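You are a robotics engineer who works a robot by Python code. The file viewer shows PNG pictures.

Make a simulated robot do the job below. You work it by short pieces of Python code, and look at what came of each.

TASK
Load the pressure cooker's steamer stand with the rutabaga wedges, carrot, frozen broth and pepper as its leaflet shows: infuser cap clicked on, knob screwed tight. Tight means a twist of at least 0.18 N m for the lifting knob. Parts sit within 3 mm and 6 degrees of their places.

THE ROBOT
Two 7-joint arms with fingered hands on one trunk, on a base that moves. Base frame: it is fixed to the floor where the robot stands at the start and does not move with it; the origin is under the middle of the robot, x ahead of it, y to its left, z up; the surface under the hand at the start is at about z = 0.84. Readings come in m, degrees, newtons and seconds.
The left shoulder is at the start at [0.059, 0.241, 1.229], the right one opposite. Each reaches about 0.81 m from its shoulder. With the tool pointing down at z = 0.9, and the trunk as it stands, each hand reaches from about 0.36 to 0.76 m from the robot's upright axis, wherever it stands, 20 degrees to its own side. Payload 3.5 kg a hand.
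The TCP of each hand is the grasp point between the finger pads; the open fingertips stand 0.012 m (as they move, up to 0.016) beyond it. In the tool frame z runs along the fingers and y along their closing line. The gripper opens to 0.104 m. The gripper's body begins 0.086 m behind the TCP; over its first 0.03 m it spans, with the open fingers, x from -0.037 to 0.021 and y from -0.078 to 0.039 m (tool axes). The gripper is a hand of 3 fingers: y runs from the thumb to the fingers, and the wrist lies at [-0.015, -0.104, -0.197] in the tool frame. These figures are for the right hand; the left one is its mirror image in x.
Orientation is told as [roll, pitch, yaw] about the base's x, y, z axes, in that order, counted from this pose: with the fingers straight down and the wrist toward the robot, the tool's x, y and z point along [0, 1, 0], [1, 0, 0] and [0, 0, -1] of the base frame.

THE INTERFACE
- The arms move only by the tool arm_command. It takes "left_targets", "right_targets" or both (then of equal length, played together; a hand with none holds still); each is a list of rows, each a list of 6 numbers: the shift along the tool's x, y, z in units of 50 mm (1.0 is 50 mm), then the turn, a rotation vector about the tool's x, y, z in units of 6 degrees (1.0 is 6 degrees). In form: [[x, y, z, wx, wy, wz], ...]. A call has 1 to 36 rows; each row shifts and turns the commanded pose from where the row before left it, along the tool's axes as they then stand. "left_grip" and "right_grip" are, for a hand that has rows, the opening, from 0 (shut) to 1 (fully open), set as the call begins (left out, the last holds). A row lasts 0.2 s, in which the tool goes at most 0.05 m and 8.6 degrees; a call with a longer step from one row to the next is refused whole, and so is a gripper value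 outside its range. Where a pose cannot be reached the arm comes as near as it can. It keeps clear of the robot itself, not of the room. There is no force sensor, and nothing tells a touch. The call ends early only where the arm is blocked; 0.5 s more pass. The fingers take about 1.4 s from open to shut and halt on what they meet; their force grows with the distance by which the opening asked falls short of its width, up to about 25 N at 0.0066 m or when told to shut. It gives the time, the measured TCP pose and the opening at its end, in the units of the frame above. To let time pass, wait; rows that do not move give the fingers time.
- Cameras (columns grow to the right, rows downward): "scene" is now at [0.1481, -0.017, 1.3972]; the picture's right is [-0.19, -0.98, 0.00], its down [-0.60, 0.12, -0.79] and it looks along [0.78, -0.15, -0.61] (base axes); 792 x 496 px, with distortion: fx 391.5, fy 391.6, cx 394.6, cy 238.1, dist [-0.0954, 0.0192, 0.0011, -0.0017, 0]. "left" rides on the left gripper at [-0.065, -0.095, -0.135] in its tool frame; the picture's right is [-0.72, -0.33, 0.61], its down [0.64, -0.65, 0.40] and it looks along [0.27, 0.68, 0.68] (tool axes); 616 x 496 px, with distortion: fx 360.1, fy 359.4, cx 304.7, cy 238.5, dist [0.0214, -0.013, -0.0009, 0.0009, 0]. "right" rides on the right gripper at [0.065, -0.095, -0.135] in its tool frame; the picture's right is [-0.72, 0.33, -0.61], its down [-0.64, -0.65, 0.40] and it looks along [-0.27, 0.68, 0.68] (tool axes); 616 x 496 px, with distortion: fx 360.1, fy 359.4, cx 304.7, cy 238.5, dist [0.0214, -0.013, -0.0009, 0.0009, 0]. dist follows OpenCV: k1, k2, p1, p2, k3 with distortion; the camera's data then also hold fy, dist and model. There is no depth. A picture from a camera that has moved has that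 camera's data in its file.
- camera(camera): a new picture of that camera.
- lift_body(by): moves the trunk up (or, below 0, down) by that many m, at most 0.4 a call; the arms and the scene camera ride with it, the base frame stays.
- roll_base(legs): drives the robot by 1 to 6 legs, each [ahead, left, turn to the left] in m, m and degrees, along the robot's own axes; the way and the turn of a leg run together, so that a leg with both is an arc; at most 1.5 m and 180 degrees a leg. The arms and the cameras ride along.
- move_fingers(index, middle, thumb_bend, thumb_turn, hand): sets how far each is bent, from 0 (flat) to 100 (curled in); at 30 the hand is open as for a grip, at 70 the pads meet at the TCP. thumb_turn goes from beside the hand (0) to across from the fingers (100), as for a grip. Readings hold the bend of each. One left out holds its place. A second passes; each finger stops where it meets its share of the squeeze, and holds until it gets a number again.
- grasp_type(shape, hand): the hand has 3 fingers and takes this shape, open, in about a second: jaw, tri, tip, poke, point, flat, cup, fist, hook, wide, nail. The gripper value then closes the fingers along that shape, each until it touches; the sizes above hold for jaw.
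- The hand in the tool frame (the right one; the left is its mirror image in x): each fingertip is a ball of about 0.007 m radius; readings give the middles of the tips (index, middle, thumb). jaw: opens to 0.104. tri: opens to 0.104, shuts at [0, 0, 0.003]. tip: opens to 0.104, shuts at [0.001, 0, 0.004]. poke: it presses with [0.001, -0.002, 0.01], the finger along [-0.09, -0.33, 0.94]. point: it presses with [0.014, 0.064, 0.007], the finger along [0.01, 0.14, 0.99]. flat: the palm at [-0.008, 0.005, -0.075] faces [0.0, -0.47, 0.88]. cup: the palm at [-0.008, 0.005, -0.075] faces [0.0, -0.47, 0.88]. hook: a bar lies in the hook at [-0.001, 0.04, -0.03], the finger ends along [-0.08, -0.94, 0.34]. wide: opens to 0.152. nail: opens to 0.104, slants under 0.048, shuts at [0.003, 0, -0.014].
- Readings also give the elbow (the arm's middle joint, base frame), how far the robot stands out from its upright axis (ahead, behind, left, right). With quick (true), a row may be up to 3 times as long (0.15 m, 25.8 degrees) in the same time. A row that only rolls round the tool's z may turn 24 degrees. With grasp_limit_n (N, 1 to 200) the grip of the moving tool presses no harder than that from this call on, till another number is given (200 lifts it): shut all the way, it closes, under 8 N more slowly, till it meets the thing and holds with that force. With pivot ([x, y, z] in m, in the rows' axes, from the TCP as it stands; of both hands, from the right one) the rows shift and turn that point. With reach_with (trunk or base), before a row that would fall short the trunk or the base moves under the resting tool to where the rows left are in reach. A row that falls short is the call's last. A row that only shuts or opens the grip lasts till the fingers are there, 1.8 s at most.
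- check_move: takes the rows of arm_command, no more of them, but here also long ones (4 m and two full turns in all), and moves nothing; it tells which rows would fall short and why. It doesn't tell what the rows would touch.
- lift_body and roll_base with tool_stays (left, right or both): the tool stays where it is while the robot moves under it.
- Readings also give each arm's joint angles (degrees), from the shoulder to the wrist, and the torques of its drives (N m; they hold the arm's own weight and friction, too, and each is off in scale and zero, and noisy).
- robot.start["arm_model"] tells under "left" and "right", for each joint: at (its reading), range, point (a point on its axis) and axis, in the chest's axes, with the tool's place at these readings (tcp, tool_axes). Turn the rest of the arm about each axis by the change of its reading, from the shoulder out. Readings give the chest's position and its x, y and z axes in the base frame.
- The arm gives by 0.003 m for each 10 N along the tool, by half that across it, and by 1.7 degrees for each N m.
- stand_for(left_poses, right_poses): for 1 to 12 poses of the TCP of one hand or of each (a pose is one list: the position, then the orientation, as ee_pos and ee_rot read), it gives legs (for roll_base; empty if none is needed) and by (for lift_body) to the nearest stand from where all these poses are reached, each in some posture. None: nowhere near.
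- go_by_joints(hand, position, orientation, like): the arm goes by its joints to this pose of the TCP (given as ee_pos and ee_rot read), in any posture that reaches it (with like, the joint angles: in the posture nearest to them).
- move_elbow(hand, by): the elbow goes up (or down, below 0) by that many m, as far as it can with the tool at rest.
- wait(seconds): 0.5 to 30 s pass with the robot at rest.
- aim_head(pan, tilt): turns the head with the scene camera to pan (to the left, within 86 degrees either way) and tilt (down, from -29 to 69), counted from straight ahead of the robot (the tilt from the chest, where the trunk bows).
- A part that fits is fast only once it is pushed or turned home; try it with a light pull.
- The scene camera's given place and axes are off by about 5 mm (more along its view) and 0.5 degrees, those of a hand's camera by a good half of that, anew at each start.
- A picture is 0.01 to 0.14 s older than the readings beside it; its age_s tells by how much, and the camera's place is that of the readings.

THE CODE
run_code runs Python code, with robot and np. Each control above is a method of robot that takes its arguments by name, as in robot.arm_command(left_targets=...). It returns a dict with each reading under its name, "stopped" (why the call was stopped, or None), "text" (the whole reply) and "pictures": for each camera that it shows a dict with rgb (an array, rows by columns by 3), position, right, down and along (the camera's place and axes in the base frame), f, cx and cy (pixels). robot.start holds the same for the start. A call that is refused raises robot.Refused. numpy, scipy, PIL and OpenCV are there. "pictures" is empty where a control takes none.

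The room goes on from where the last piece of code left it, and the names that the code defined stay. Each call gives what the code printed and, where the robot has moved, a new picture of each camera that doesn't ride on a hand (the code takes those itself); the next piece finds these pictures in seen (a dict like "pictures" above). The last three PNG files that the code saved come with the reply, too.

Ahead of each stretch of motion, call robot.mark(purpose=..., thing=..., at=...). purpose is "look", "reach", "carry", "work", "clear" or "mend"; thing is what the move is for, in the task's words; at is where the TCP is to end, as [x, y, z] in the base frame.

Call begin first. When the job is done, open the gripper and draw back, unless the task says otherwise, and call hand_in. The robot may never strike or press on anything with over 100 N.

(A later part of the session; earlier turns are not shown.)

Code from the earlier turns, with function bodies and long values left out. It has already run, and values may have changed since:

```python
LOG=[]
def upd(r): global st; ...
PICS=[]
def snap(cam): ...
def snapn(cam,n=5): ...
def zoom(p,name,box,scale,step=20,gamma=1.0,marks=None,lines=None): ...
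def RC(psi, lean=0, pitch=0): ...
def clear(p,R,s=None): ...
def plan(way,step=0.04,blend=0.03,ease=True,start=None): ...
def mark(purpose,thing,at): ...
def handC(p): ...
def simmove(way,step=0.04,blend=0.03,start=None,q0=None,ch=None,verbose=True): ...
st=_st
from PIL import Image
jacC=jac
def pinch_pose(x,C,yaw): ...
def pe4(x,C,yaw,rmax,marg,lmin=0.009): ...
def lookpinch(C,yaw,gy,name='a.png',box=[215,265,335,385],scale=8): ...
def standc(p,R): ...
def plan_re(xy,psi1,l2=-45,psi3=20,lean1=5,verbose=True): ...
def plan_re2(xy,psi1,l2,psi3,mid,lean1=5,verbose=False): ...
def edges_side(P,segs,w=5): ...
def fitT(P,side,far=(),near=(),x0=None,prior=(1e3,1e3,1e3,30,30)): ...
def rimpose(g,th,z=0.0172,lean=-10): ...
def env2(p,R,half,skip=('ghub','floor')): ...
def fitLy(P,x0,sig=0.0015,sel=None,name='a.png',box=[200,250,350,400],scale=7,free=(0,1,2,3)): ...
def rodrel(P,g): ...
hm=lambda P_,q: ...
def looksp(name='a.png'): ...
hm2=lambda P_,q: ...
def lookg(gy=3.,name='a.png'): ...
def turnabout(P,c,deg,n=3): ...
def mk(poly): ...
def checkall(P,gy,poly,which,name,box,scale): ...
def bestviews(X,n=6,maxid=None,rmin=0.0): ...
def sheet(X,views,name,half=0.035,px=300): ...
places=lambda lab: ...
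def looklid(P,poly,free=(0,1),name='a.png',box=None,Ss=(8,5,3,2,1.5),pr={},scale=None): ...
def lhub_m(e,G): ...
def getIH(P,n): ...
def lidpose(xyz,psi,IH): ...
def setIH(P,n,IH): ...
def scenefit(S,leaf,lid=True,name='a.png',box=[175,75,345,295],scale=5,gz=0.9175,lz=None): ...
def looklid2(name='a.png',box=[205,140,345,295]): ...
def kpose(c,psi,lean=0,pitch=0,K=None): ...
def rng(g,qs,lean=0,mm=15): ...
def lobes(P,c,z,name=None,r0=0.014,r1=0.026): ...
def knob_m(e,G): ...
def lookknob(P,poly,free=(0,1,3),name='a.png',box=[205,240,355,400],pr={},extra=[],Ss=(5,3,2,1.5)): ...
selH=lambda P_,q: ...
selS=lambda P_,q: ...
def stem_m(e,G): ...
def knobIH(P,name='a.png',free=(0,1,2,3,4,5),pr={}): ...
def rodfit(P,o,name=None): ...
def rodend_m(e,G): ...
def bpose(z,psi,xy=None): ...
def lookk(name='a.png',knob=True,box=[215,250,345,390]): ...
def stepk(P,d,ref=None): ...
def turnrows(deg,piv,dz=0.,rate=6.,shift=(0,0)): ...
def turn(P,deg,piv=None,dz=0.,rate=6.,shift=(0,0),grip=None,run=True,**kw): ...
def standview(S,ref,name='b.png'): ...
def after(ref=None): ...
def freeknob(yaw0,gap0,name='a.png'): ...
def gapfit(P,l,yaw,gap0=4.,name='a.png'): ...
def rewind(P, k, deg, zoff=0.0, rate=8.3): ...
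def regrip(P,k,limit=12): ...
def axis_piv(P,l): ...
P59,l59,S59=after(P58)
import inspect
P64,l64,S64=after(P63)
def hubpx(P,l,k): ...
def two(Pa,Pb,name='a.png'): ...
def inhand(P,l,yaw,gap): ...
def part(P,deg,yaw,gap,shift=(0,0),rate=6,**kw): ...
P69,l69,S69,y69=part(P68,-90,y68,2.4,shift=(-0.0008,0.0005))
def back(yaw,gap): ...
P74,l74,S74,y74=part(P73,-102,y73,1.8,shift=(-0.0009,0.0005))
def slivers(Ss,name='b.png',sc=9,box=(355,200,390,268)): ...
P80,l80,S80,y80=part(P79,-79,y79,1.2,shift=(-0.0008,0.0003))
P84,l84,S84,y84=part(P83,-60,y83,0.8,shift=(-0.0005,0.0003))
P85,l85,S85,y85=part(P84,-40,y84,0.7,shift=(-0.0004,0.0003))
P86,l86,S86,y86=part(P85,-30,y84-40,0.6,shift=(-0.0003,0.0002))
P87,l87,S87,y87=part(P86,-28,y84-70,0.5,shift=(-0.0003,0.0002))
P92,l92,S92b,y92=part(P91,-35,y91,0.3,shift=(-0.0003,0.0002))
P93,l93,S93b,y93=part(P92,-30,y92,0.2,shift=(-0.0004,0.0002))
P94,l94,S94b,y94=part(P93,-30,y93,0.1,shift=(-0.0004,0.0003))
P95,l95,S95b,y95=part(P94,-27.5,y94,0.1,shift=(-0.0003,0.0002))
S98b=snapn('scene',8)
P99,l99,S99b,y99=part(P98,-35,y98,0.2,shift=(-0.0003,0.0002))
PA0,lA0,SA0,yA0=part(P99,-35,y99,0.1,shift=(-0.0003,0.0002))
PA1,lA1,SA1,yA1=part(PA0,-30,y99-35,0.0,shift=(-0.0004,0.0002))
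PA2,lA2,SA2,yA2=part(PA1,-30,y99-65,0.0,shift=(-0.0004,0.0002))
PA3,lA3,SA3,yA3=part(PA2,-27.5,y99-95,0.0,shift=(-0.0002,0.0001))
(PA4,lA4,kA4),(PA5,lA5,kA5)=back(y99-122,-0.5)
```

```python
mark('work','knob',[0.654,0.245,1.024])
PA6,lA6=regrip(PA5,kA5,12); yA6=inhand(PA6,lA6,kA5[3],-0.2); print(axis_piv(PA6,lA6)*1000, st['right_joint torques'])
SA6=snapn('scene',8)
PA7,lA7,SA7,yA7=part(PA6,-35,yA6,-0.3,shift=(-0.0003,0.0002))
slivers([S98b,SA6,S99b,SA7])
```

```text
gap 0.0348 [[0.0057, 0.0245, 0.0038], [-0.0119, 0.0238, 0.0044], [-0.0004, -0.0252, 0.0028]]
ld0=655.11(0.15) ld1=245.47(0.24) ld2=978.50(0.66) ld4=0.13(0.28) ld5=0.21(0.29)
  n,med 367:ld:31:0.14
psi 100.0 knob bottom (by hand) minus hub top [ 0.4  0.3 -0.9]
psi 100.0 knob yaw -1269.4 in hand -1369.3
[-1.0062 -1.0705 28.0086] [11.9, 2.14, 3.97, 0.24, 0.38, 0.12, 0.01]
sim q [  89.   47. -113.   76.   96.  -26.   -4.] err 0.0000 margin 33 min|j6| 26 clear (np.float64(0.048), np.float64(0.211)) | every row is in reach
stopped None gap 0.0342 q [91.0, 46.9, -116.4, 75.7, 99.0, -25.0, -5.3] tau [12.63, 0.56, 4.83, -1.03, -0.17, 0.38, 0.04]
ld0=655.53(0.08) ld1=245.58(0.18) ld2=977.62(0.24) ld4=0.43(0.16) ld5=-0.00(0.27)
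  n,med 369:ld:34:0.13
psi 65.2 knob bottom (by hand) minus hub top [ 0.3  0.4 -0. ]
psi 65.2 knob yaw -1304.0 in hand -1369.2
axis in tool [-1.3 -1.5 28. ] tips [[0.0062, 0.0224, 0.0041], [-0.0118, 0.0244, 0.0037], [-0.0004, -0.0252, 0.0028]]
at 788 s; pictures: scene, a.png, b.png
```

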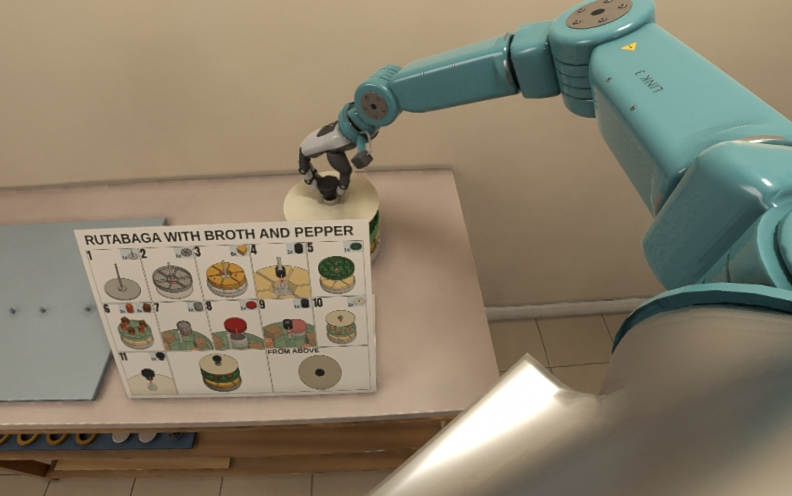

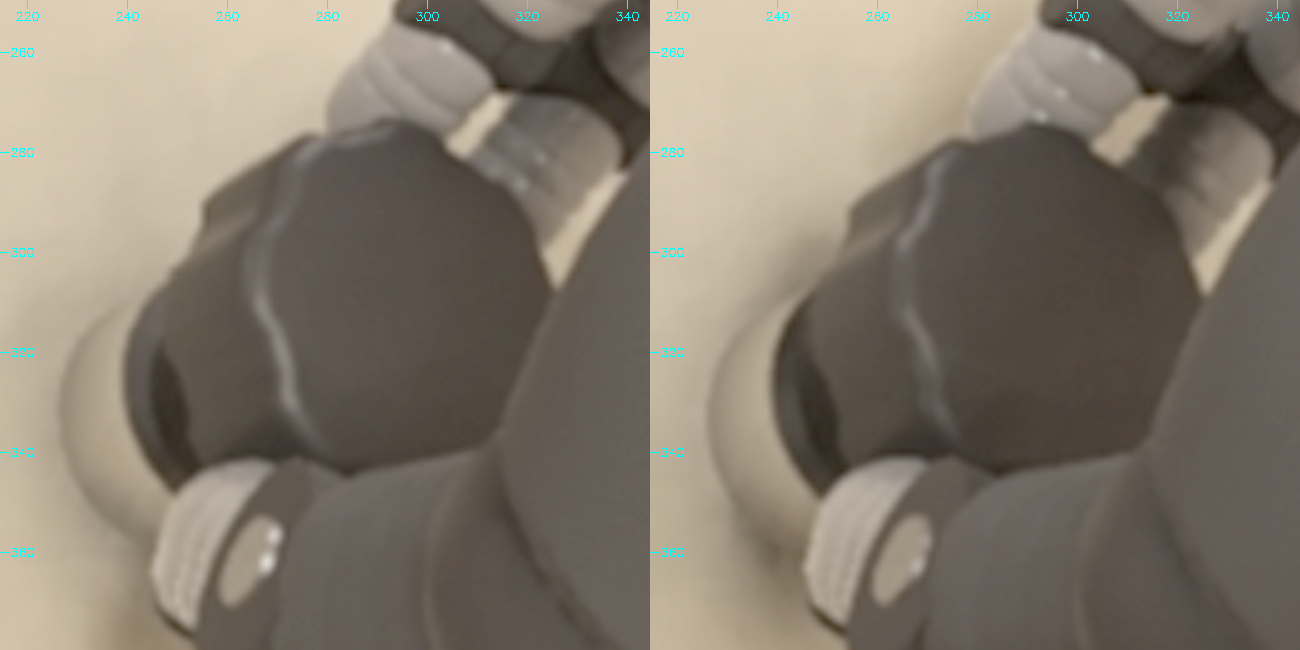

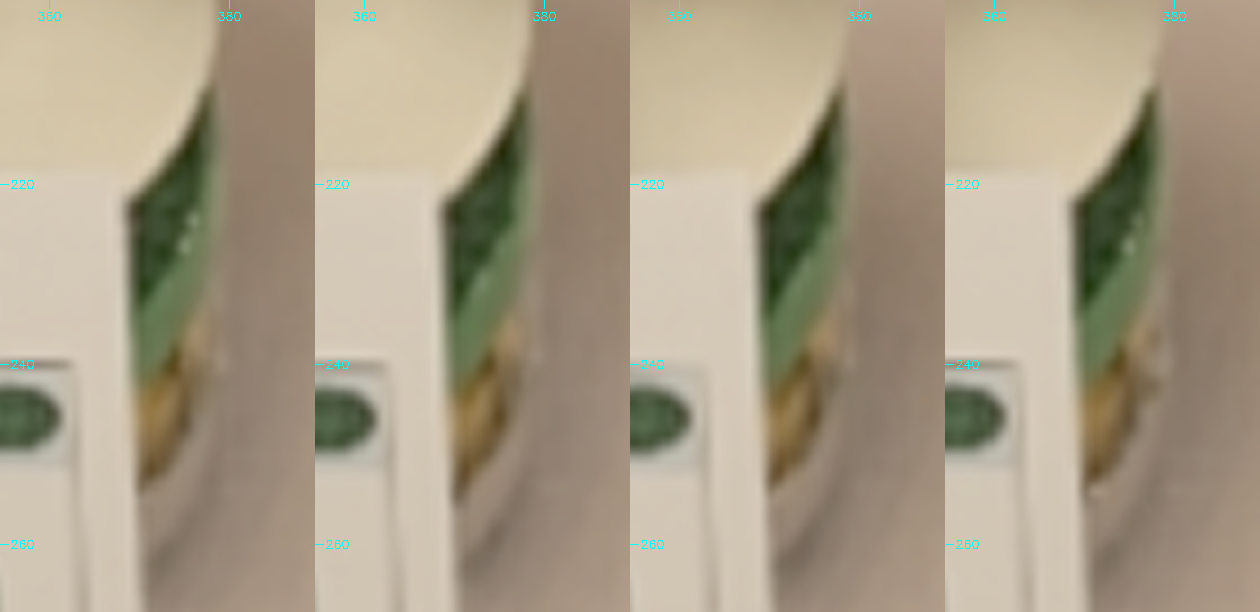

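```python
PA8,lA8,SA8,yA8=part(PA7,-35,yA7,-0.4,shift=(-0.0003,0.0002))
slivers([S84,S92b,SA0,SA8])
```

```text
sim q [  94.   44. -120.   86.   50.  -42.   74.] err 0.0000 margin 21 min|j6| 22 clear (np.float64(0.036), np.float64(0.192)) | every row is in reach
stopped None gap 0.0342 q [90.5, 44.9, -114.6, 86.2, 48.6, -43.7, 71.3] tau [12.42, 1.52, 5.03, -1.31, -0.85, -0.44, 0.08]
ld0=653.25(0.14) ld1=244.62(0.16) ld2=977.74(0.30) ld4=0.35(0.18) ld5=-0.12(0.27)
  n,med 371:ld:35:0.10
psi 30.2 knob bottom (by hand) minus hub top [1.2 0.3 0.3]
psi 30.2 knob yaw -1336.9 in hand -1367.2
axis in tool [-1.2 -2.3 28. ] tips [[0.0062, 0.0224, 0.0041], [-0.0109, 0.0234, 0.0039], [-0.0005, -0.0261, 0.0021]]
at 790 s; pictures: scene, a.png, b.png
```

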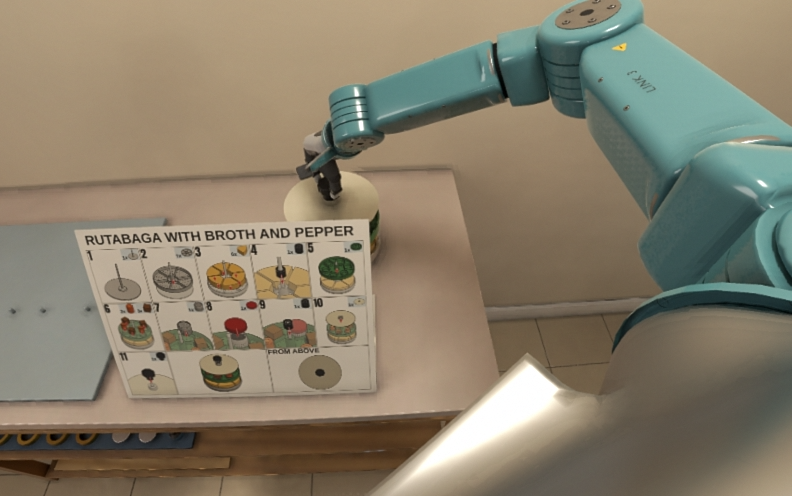

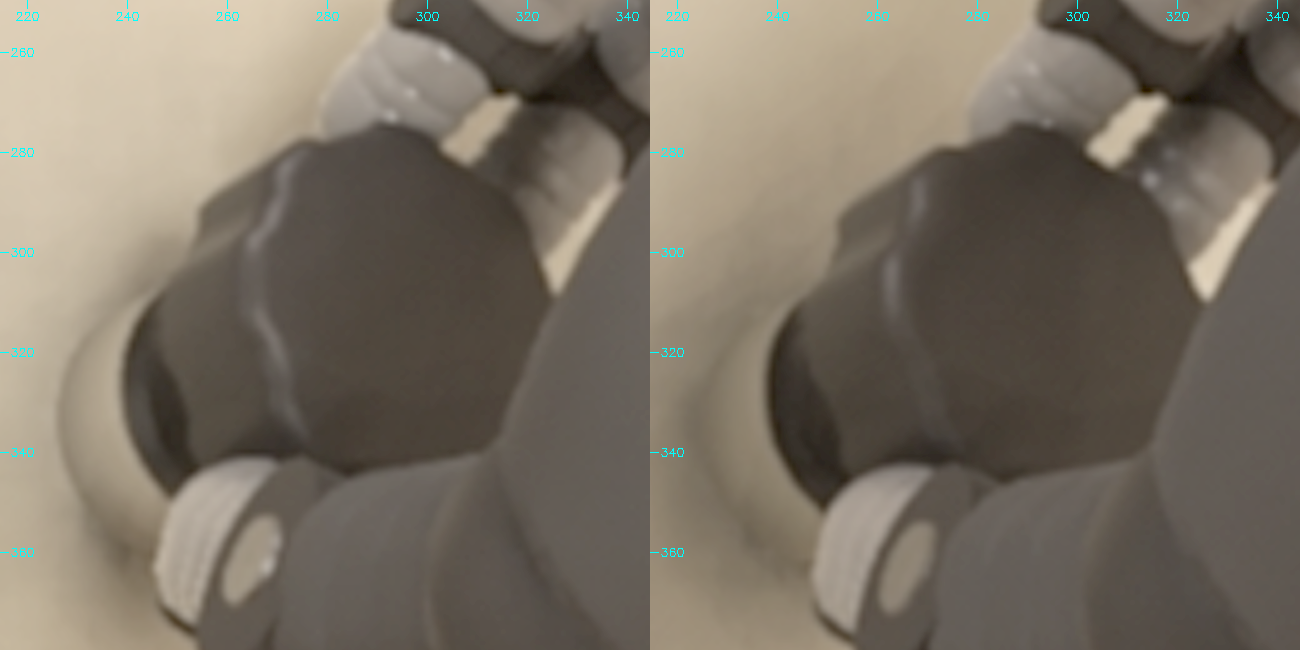

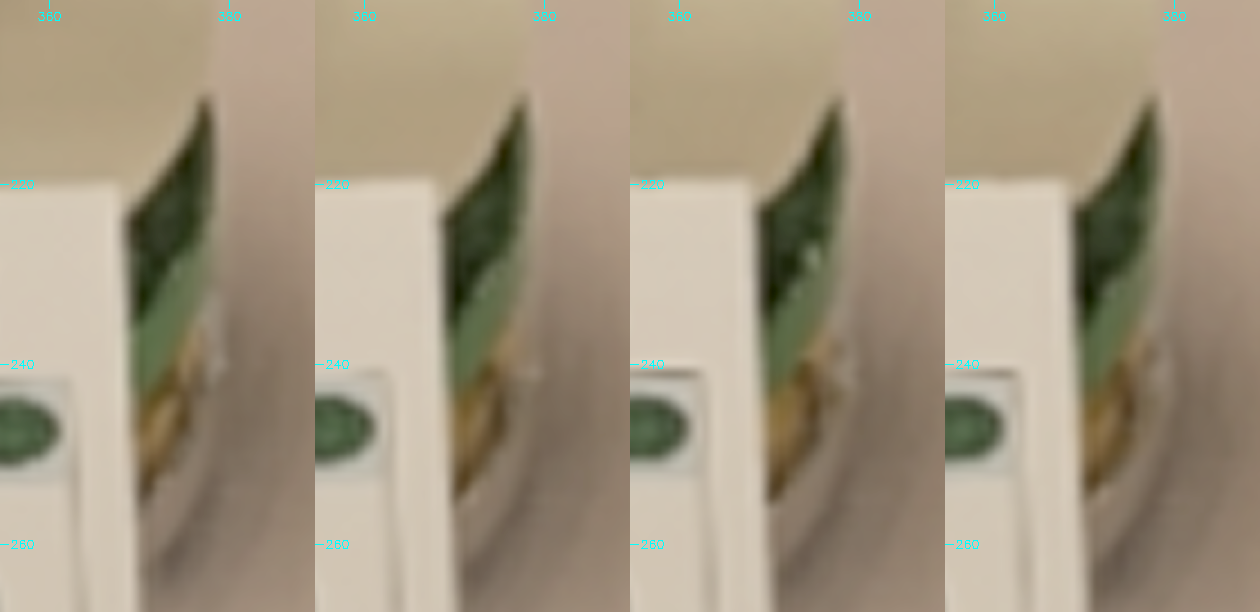

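```python
PA9,lA9,SA9,yA9=part(PA8,-25,yA8,-0.5,shift=(-0.0003,0.0002))
slivers([S85,S93b,SA1,SA9])
```

```text
sim q [  89.   39. -112.   84.   46.  -64.   95.] err 0.0000 margin 32 min|j6| 43 clear (np.float64(0.034), np.float64(0.193)) | every row is in reach
stopped None gap 0.0346 q [88.4, 38.4, -111.8, 83.9, 46.2, -63.2, 94.5] tau [12.02, 1.23, 4.68, -1.14, -0.68, -0.49, 0.08]
ld0=653.33(0.18) ld1=243.51(0.12) ld2=979.60(0.29) ld4=-0.03(0.25) ld5=-0.35(0.21)
  n,med 373:ld:34:0.12
psi 5.4 knob bottom (by hand) minus hub top [ 1.7 -0.4  1. ]
psi 5.4 knob yaw -1356.4 in hand -1361.8
axis in tool [-1.  -2.7 27.9] tips [[0.0072, 0.0221, 0.0034], [-0.0109, 0.0242, 0.0028], [-0.0016, -0.0256, 0.0021]]
at 791 s; pictures: scene, a.png, b.png
```

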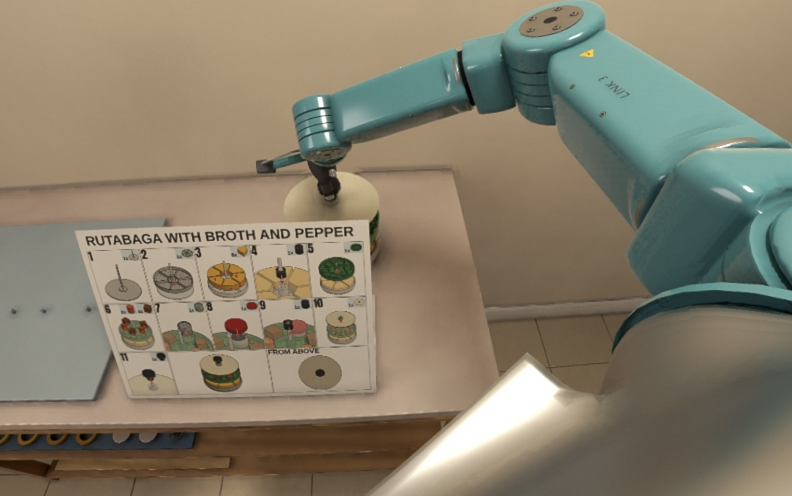

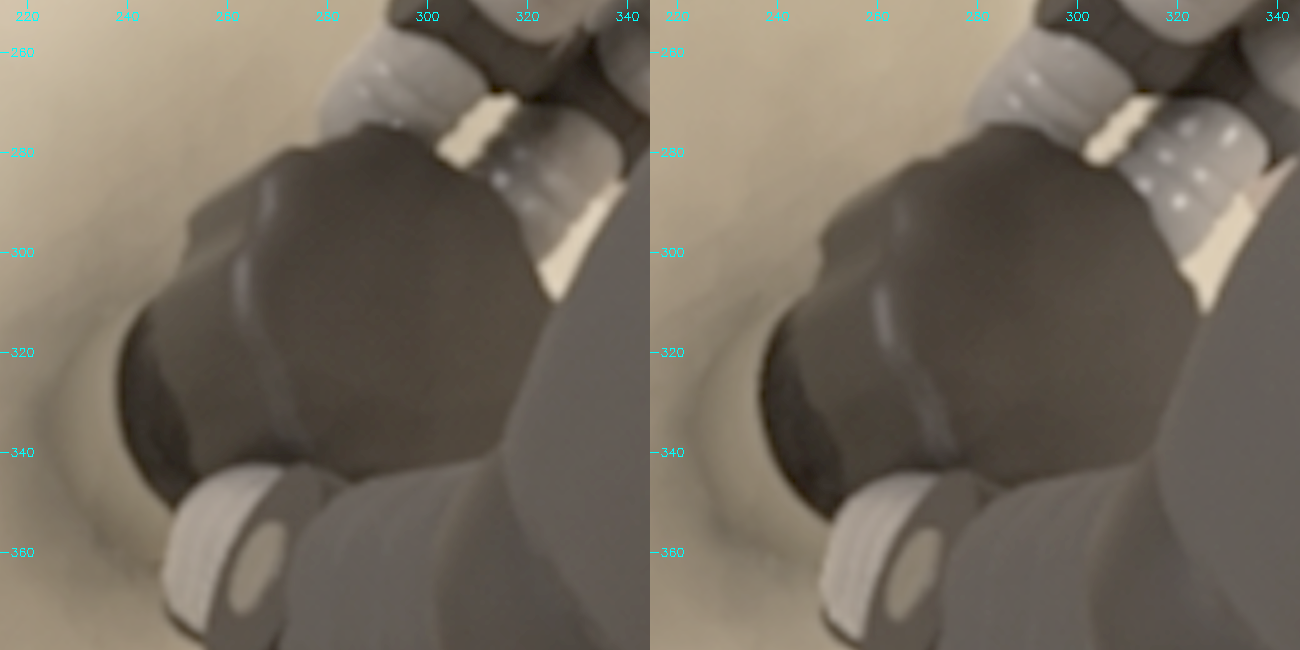

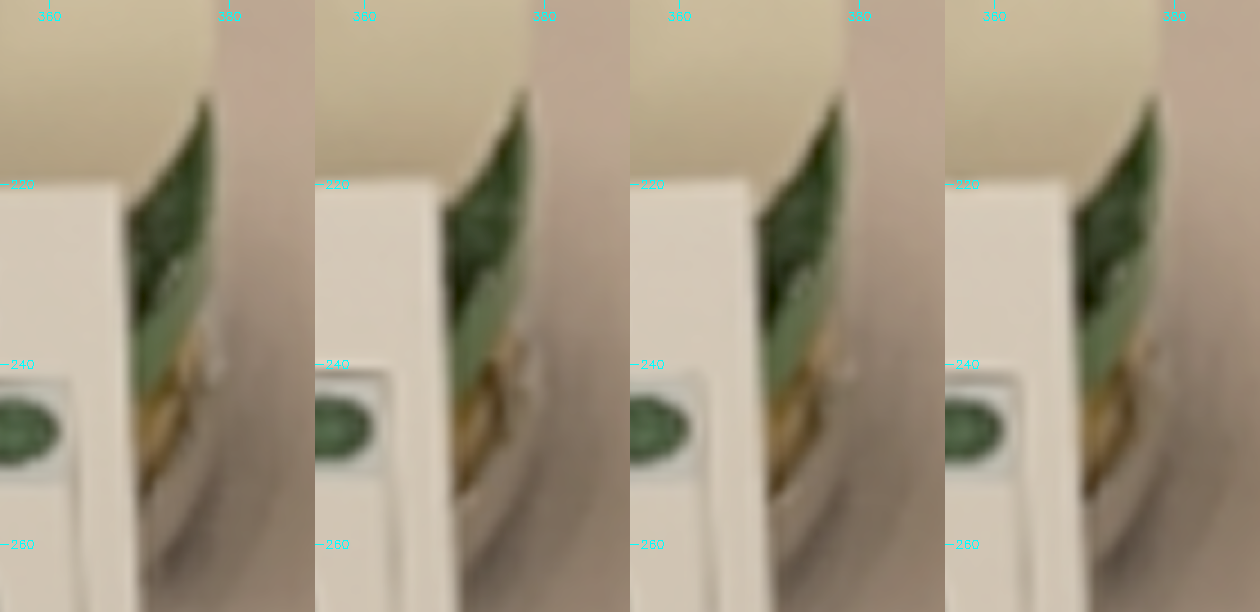

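```python
def taus(n=12):
    T=[]
    for i in range(n):
        snap('right'); PICS.pop(); T.append(st['right_joint torques'])
    T=np.array(T); return T.mean(0),T.std(0)
m,s=taus(); print(m.round(3),s.round(3))
J=jacC(); print(J.round(3))
for P in (P59,P64,P69,P74,P85,P93,PA1,PA8,PA9): print(P['st']['right_joint torques'],P['st']['right_joint angles'])
```

```text
[12.02  1.23  4.68 -1.14 -0.68 -0.49  0.08] [0. 0. 0. 0. 0. 0. 0.]
[[ 0.276  0.286  0.036 -0.369 -0.165 -0.045  0.008]
 [ 0.191 -0.497  0.31   0.185 -0.017  0.216  0.036]
 [ 0.551  0.003  0.305 -0.052 -0.095 -0.001  0.009]
 [ 0.569 -0.054  0.997  0.074  0.145  0.763  0.627]
 [-0.822 -0.038 -0.066  0.405  0.9    0.164  0.044]
 [ 0.    -0.998 -0.051  0.911 -0.412  0.625 -0.777]]
[11.53, 1.61, 3.79, -1.08, -0.66, -0.82, 0.01] [89.8, 36.9, -112.8, 82.3, 49.8, -65.0, 98.0]
[10.87, -0.79, 4.54, -0.57, -0.25, -0.05, 0.1] [90.7, 36.3, -114.2, 82.2, 50.4, -65.2, 98.2]
[11.21, -0.92, 4.84, 0.32, -0.09, 0.27, 0.11] [91.0, 39.2, -114.8, 84.7, 48.4, -58.8, 91.0]
[11.78, 0.03, 4.66, -0.25, -0.14, -0.2, 0.04] [88.6, 35.7, -111.5, 81.3, 48.9, -67.9, 99.0]
[10.06, -0.41, 4.24, -0.22, -0.12, 0.01, 0.06] [88.9, 36.4, -112.7, 82.2, 48.0, -65.9, 99.0]
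[12.09, 0.53, 3.92, -1.0, -0.65, -0.42, 0.05] [91.5, 35.6, -115.8, 82.1, 50.8, -65.2, 99.5]
[10.5, -0.3, 4.04, -0.27, 0.07, -0.39, 0.02] [89.3, 35.6, -112.8, 81.4, 49.3, -66.8, 98.5]
[12.42, 1.52, 5.03, -1.31, -0.85, -0.44, 0.08] [90.5, 44.9, -114.6, 86.2, 48.6, -43.7, 71.3]
[12.02, 1.23, 4.68, -1.14, -0.68, -0.49, 0.08] [88.4, 38.4, -111.8, 83.9, 46.2, -63.2, 94.5]
at 791 s; pictures: none, as the robot has not moved
```

```python
T=[]
for i in range(4):
    r=robot.camera(camera='right'); print([k for k in r.keys()] if i==0 else '', r.get('right_joint torques'))
print(r['text'][:600])
```

```text
['stopped', 'text', 'taken', 'pictures'] None
 None
 None
 None
taken
at 791 s; pictures: none, as the robot has not moved
```

```python
PB0,lB0,SB0,yB0=part(PA9,-18,yA9+2,-0.6,shift=(-0.0005,0.0003),rate=4,grip=0.,grasp_limit_n=25)
slivers([S93b,SA1,SA9,SB0])
```

```text
sim q [  87.   33. -110.   78.   50.  -76.  107.] err 0.0000 margin 35 min|j6| 63 clear (np.float64(0.046), np.float64(0.187)) | every row is in reach
stopped None gap 0.0298 q [88.1, 32.1, -110.8, 77.3, 51.3, -74.8, 106.0] tau [11.89, 1.36, 3.8, -1.17, -0.46, -0.73, 0.24]
ld0=652.54(0.19) ld1=245.48(0.09) ld2=978.35(0.31) ld4=-0.07(0.28) ld5=-0.35(0.19)
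  n,med 375:ld:35:0.13
psi -12.4 knob bottom (by hand) minus hub top [ 1.5 -0.9  1.4]
psi -12.4 knob yaw -1372.6 in hand -1360.3
axis in tool [-1.1 -2.7 28. ] tips [[0.0072, 0.0221, 0.0034], [-0.0108, 0.0233, 0.0041], [-0.0022, -0.0256, 0.0033]]
at 793 s; pictures: scene, a.png, b.png
```

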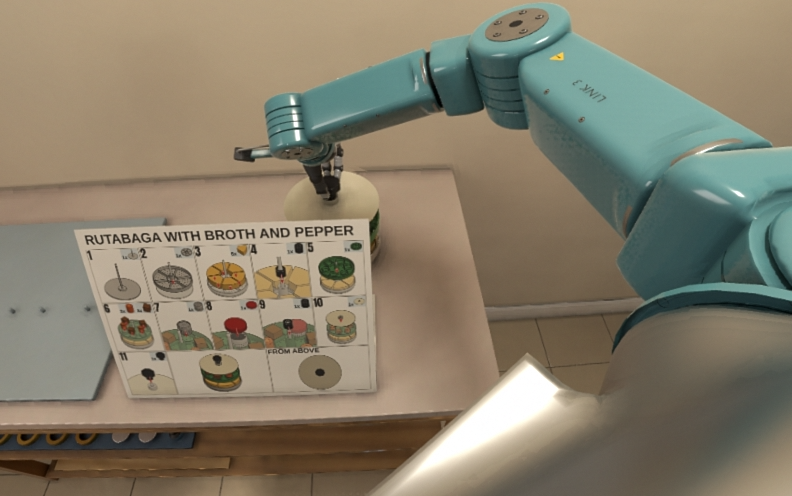

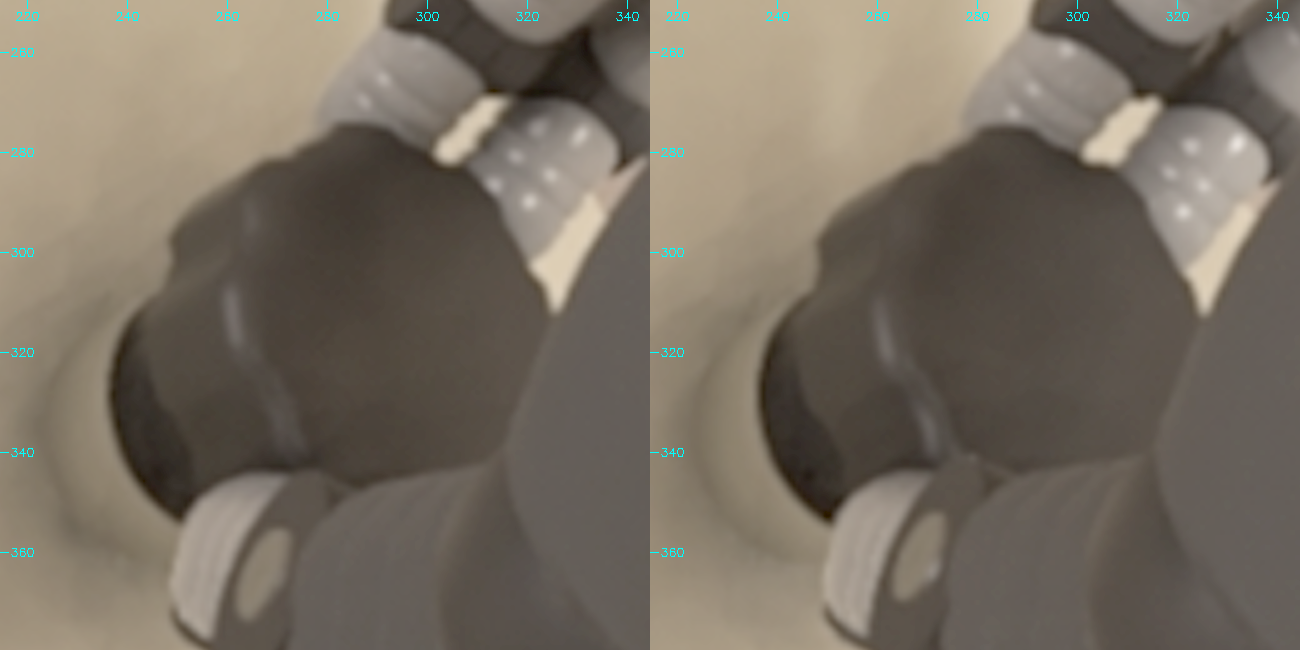

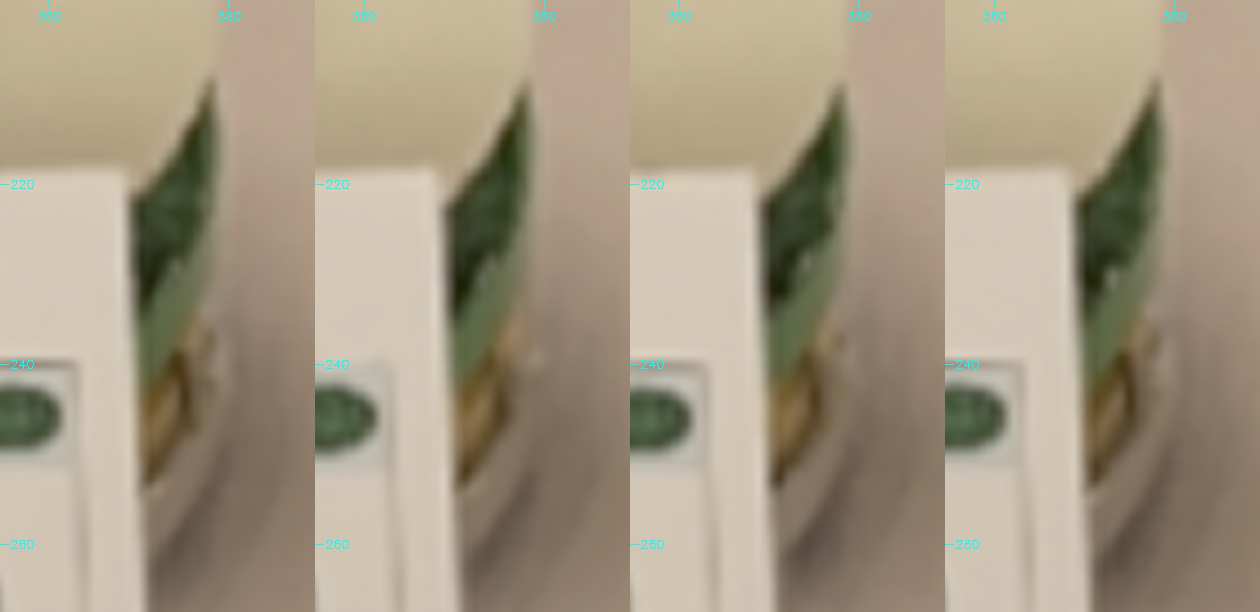

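```python
def taus(n=4):
    T=[st['right_joint torques']]
    for i in range(n):
        upd(robot.wait(seconds=0.5)); T.append(st['right_joint torques'])
    T=np.array(T); print(T); return T.mean(0)
mB0=taus(3)
J=jacC(); print(J[:,6].round(3))
# free-running baseline: regress j7 on j5, j6 from all closed-hand stops between psi 10 and -31
F=np.array([P['st']['right_joint torques'] for P in (P59,P64,P69,P74,P85,P86,P93,P94,PA1,PA2)])
A=np.c_[np.ones(len(F)),F[:,5]]; c=np.linalg.lstsq(A,F[:,6],rcond=None)[0]; print('baseline',c,'rms',(A@c-F[:,6]).std())
b=c@[1,mB0[5]]; print('baseline here %.3f twist %.2f'%(b,(mB0[6]-b)/abs(J[5,6])))
```

```text
[[11.89  1.36  3.8  -1.17 -0.46 -0.73  0.24]
 [11.98  1.56  3.73 -0.75 -0.41 -0.62  0.15]
 [11.94  1.61  3.93 -0.87 -0.32 -0.66  0.19]
 [12.03  0.91  3.92 -0.92 -0.34 -0.5   0.2 ]]
[ 0.019  0.032  0.009  0.607 -0.152 -0.78 ]
baseline [0.08   0.0957] rms 0.021196187978378023
baseline here 0.020 twist 0.22
at 795 s; pictures: scene
```

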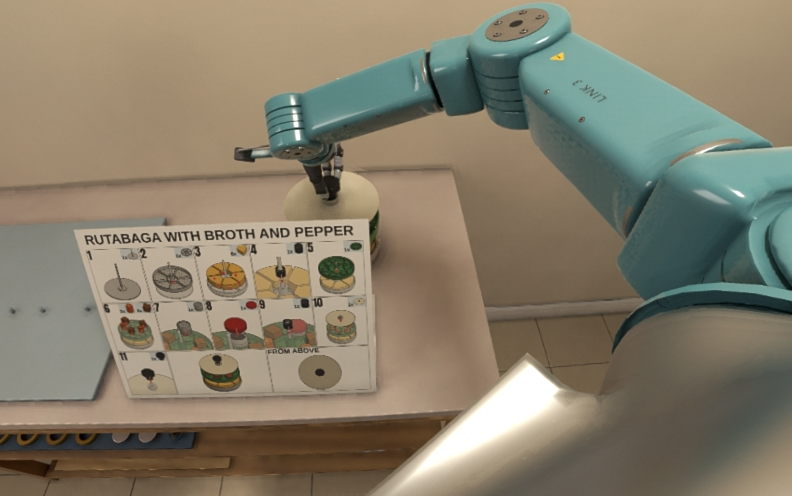

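```python
PB1,lB1,SB1,yB1=part(PB0,-18,yB0,-0.7,shift=(-0.0005,0.0003),rate=4)
slivers([SB0,S94b,SA2,SB1])
J=jacC(); t=st['right_joint torques']; b=c@[1,t[5]]; print('baseline here %.3f twist %.2f'%(b,(t[6]-b)/abs(J[5,6])))
```

```text
sim q [  86.   25. -108.   67.   57.  -85.  116.] err 0.0001 margin 30 min|j6| 74 clear (np.float64(0.058), np.float64(0.188)) | every row is in reach
stopped None gap 0.0297 q [85.7, 25.5, -107.3, 67.0, 55.8, -84.8, 114.7] tau [11.88, -0.37, 4.12, -0.41, 0.17, -0.49, 0.28]
ld0=652.70(0.18) ld1=245.40(0.08) ld2=979.15(0.27) ld4=-0.12(0.29) ld5=-0.47(0.17)
  n,med 377:ld:32:0.11
psi -30.0 knob bottom (by hand) minus hub top [ 0.6 -1.6  1.4]
psi -30.0 knob yaw -1388.9 in hand -1358.9
axis in tool [-0.7 -2.4 28. ] tips [[0.008, 0.0226, 0.0043], [-0.011, 0.0237, 0.0039], [-0.0013, -0.0248, 0.0029]]
baseline here 0.033 twist 0.32
at 796 s; pictures: scene, a.png, b.png
```

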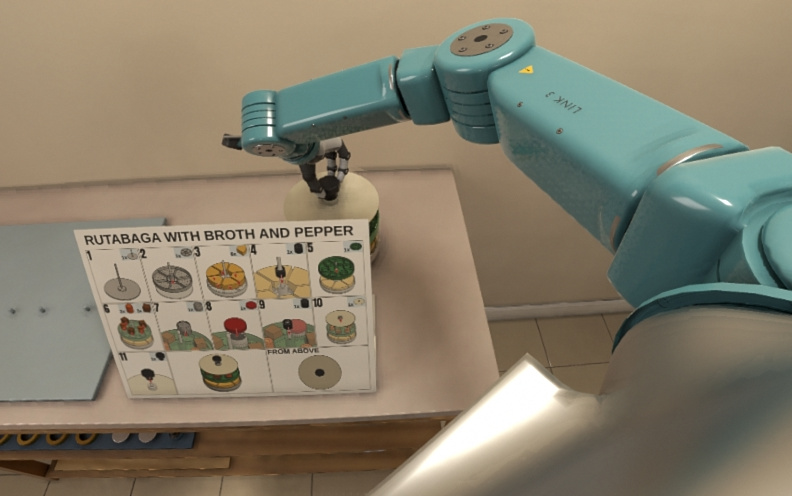

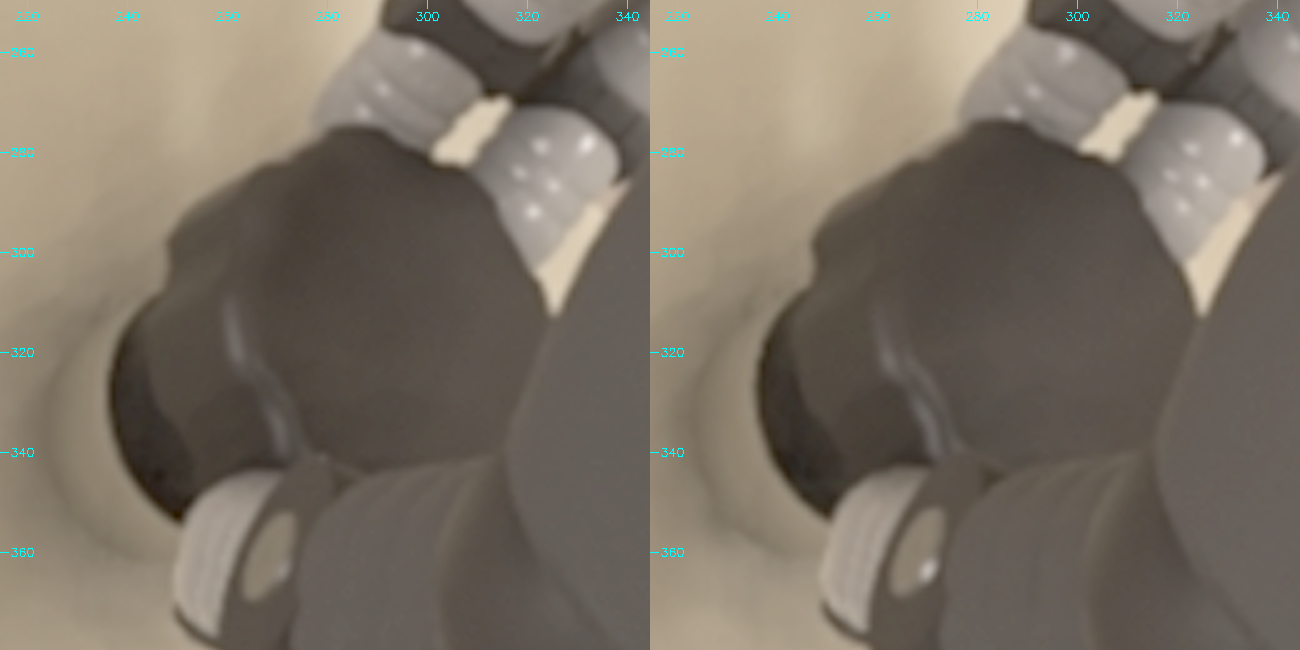

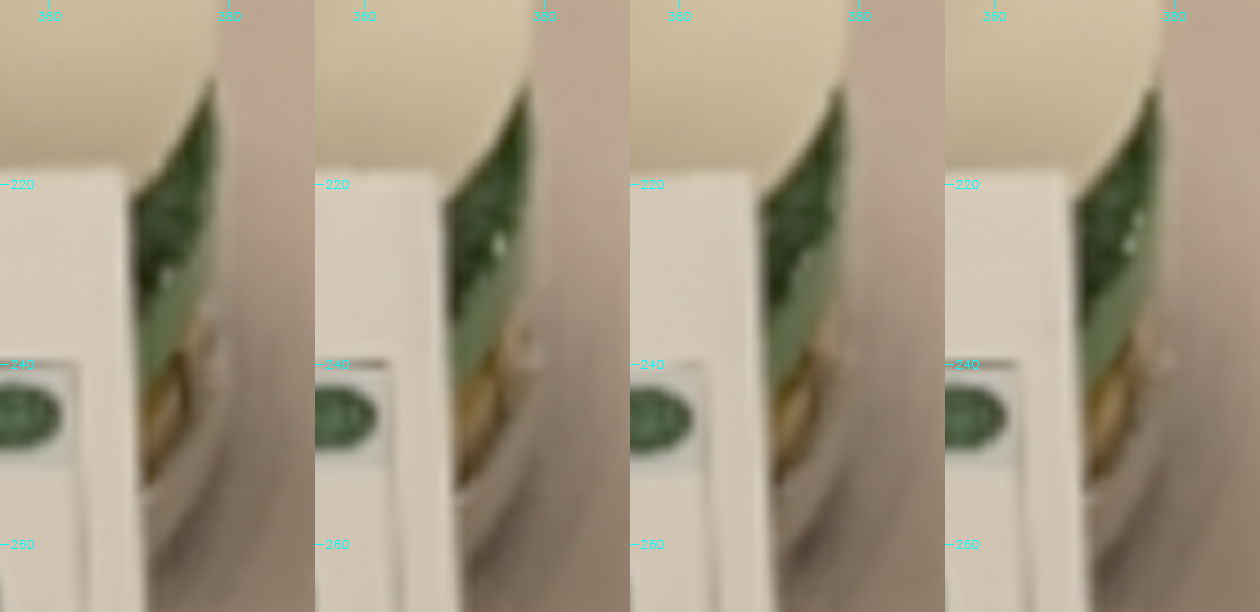

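```python
mB1=taus(3); b=c@[1,mB1[5]]; print('baseline here %.3f twist %.2f'%(b,(mB1[6]-b)/abs(J[5,6])))
# same pose with the knob running free
for P in (P86,P94,PA2): print(P['st']['right_joint torques'])
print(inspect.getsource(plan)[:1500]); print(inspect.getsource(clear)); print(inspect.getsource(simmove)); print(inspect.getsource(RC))
```

```text
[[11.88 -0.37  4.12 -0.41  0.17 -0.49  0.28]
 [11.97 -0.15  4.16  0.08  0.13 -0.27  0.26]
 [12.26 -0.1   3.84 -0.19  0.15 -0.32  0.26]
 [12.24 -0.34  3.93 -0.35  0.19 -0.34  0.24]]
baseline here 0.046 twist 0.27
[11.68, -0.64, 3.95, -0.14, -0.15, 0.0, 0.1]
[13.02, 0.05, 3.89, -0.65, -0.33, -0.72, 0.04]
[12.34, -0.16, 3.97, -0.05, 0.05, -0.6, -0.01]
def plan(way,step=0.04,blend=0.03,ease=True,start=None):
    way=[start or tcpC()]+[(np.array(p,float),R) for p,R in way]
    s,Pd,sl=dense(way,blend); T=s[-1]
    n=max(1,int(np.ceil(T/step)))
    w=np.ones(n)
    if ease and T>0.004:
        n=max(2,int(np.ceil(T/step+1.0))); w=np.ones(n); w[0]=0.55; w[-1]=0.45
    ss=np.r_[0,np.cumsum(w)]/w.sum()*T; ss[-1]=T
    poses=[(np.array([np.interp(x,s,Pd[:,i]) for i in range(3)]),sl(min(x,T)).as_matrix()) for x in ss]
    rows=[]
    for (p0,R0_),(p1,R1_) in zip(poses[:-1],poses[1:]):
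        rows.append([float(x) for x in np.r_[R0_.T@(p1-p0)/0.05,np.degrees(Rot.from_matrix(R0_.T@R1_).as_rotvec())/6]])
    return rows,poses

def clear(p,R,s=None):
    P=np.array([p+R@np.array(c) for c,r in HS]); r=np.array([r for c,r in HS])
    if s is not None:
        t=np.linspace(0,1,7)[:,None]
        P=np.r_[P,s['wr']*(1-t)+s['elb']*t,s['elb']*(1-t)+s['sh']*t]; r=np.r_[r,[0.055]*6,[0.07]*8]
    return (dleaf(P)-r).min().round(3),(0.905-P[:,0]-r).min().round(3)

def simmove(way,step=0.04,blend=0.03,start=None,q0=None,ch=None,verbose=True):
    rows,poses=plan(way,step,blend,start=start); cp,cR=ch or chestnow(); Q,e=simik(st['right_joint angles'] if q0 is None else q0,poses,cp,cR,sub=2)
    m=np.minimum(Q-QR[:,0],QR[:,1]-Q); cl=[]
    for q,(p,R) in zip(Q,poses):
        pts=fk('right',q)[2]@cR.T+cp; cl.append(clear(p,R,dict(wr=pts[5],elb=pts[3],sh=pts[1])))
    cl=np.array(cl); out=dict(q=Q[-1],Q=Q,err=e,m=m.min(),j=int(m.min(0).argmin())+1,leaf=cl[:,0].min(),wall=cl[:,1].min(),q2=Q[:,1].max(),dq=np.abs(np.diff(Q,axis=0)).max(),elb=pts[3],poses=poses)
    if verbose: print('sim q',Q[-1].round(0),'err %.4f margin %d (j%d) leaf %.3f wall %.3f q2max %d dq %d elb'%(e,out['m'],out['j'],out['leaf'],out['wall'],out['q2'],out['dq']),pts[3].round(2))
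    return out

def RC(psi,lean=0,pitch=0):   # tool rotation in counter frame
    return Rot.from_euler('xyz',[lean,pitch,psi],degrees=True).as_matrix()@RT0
at 798 s; pictures: scene
```

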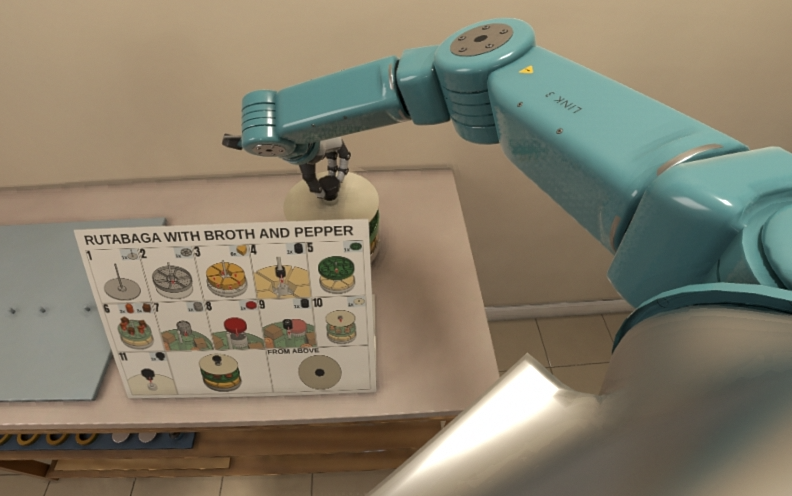

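```python
PB2,lB2,SB2,yB2=part(PB1,-12,yB1,-0.7,shift=(-0.0002,0.0003),rate=4)
slivers([SB1,SA2,SA3,SB2])
mB2=taus(2); J=jacC(); b=c@[1,mB2[5]]; print('baseline here %.3f twist %.2f'%(b,(mB2[6]-b)/abs(J[5,6])))
```

```text
sim q [  85.   21. -106.   59.   59.  -90.  120.] err 0.0001 margin 24 min|j6| 84 clear (np.float64(0.063), np.float64(0.192)) | every row is in reach
stopped None gap 0.0136 q [84.1, 20.0, -104.7, 55.7, 58.8, -90.4, 119.1] tau [8.93, -2.94, 3.14, 1.47, 1.74, -0.38, -0.11]
ld0=642.64(0.36) ld1=246.84(0.19) ld2=986.02(0.93) ld4=-0.47(0.36) ld5=-0.75(0.37)
  n,med 379:ld:21:0.46
psi -42.9 knob bottom (by hand) minus hub top [14.2 -3.6 -4.5]
psi -42.9 knob yaw -1400.9 in hand -1358.0
axis in tool [ -8.8 -13.9  27.7] tips [[0.006, 0.0067, 0.0012], [-0.0107, 0.0118, 0.0014], [0.0129, 0.0041, -0.0051]]
[[ 8.93 -2.94  3.14  1.47  1.74 -0.38 -0.11]
 [ 8.85 -3.77  3.54  2.44  2.22  0.06 -0.16]
 [ 8.71 -4.26  3.83  2.57  2.26  0.21 -0.1 ]]
baseline here 0.076 twist -0.26
at 800 s; pictures: scene, a.png, b.png
```

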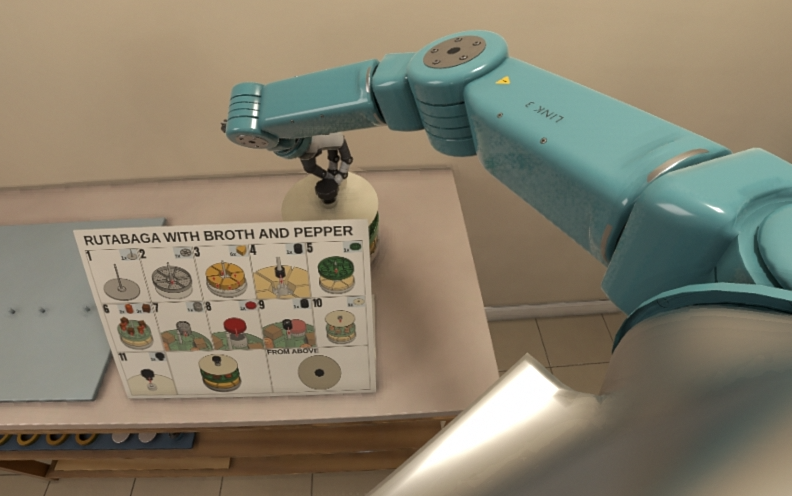

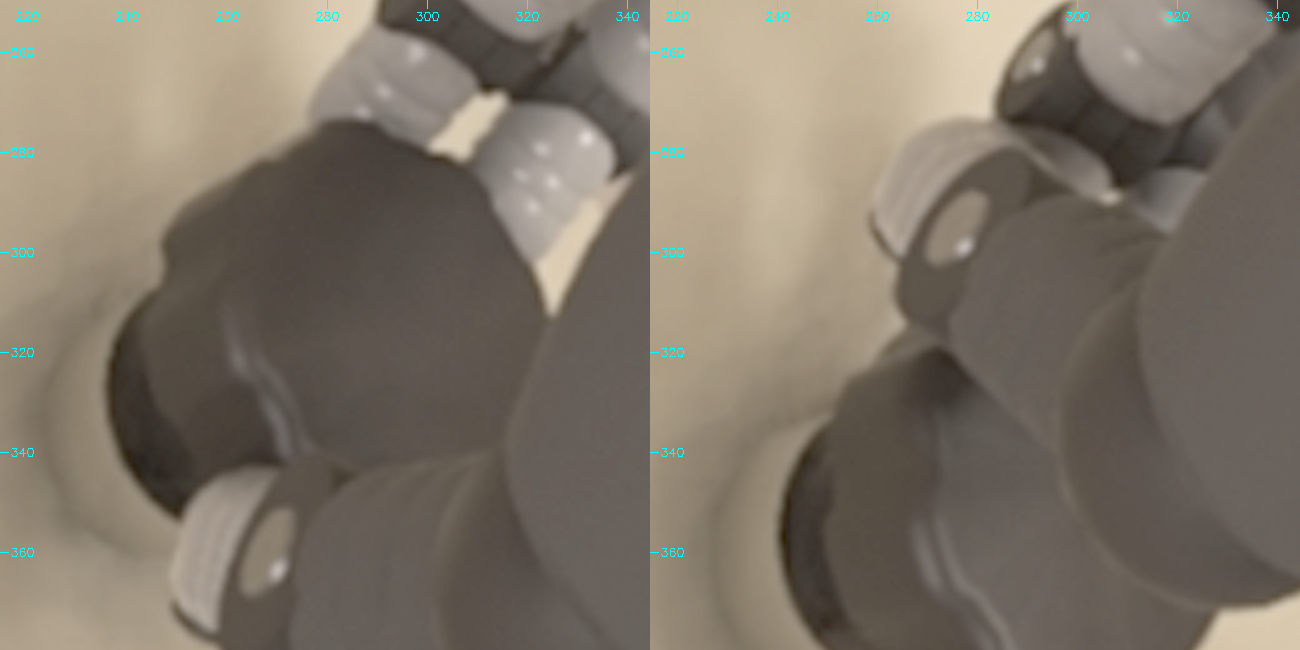

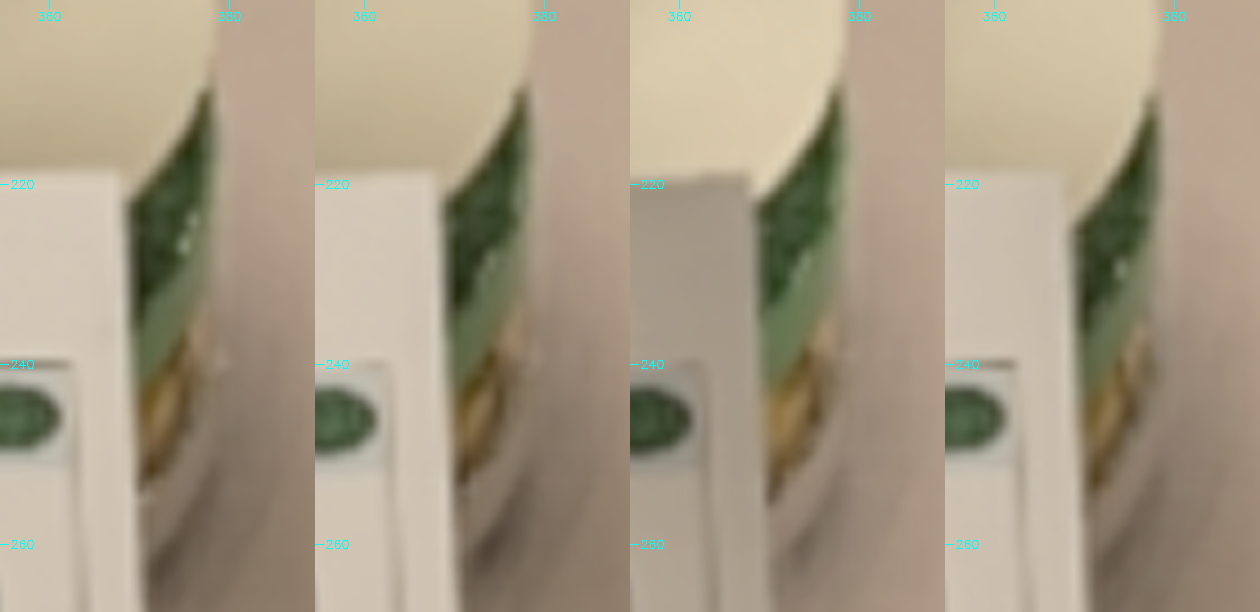

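```python
PB3=snapn('right',4); SB3=snapn('scene',8)
zoom(PB3,'a.png',[0,0,616,496],2,step=50,gamma=0.6)
a=zoom(SB1,None,[270,130,400,280],5,gamma=0.7); b=zoom(SB3,None,[270,130,400,280],5,gamma=0.7); Image.fromarray(np.hstack([a,b])).save('b.png')
print(handC(PB1)); print(handC(PB2)); print(handC(PB3)); print(st['right_bend'],st['right_fingertips'],st['right_finger_gap'])
print(PB1['st']['right_bend'])
print(LOG[-1].keys())
```

```text
(array([0.6545, 0.2458, 1.0262]), array([[ 0.5012,  0.8652,  0.0165],
       [ 0.865 , -0.5004, -0.037 ],
       [-0.0238,  0.0328, -0.9992]]))
(array([0.6583, 0.2449, 1.0272]), array([[ 0.6817,  0.7315,  0.012 ],
       [ 0.7313, -0.6808, -0.0416],
       [-0.0223,  0.0372, -0.9991]]))
(array([0.6587, 0.2429, 1.0284]), array([[ 0.6825,  0.7308,  0.0138],
       [ 0.7306, -0.6814, -0.0442],
       [-0.0229,  0.0403, -0.9989]]))
[71.0, 70.0, 72.0, 97.0] [[0.0019, 0.0058, 0.0026], [-0.0122, 0.0077, 0.0013], [0.0112, 0.0043, -0.003]] 0.0056
[59.0, 58.0, 58.0, 100.0]
dict_keys(['stopped', 'time', 'left_ee_pos', 'left_ee_rot', 'left_finger_gap', 'left_shape', 'left_bend', 'left_fingertips', 'left_joint angles', 'left_joint torques', 'left_elbow', 'right_ee_pos', 'right_ee_rot', 'right_finger_gap', 'right_shape', 'right_bend', 'right_fingertips', 'right_joint angles', 'right_joint torques', 'right_elbow', 'trunk travel left (down, up)', 'robot x, y, heading', 'stands out', 'chest position', 'chest axes', 'head pan, tilt'])
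at 800 s; pictures: a.png, b.png
```

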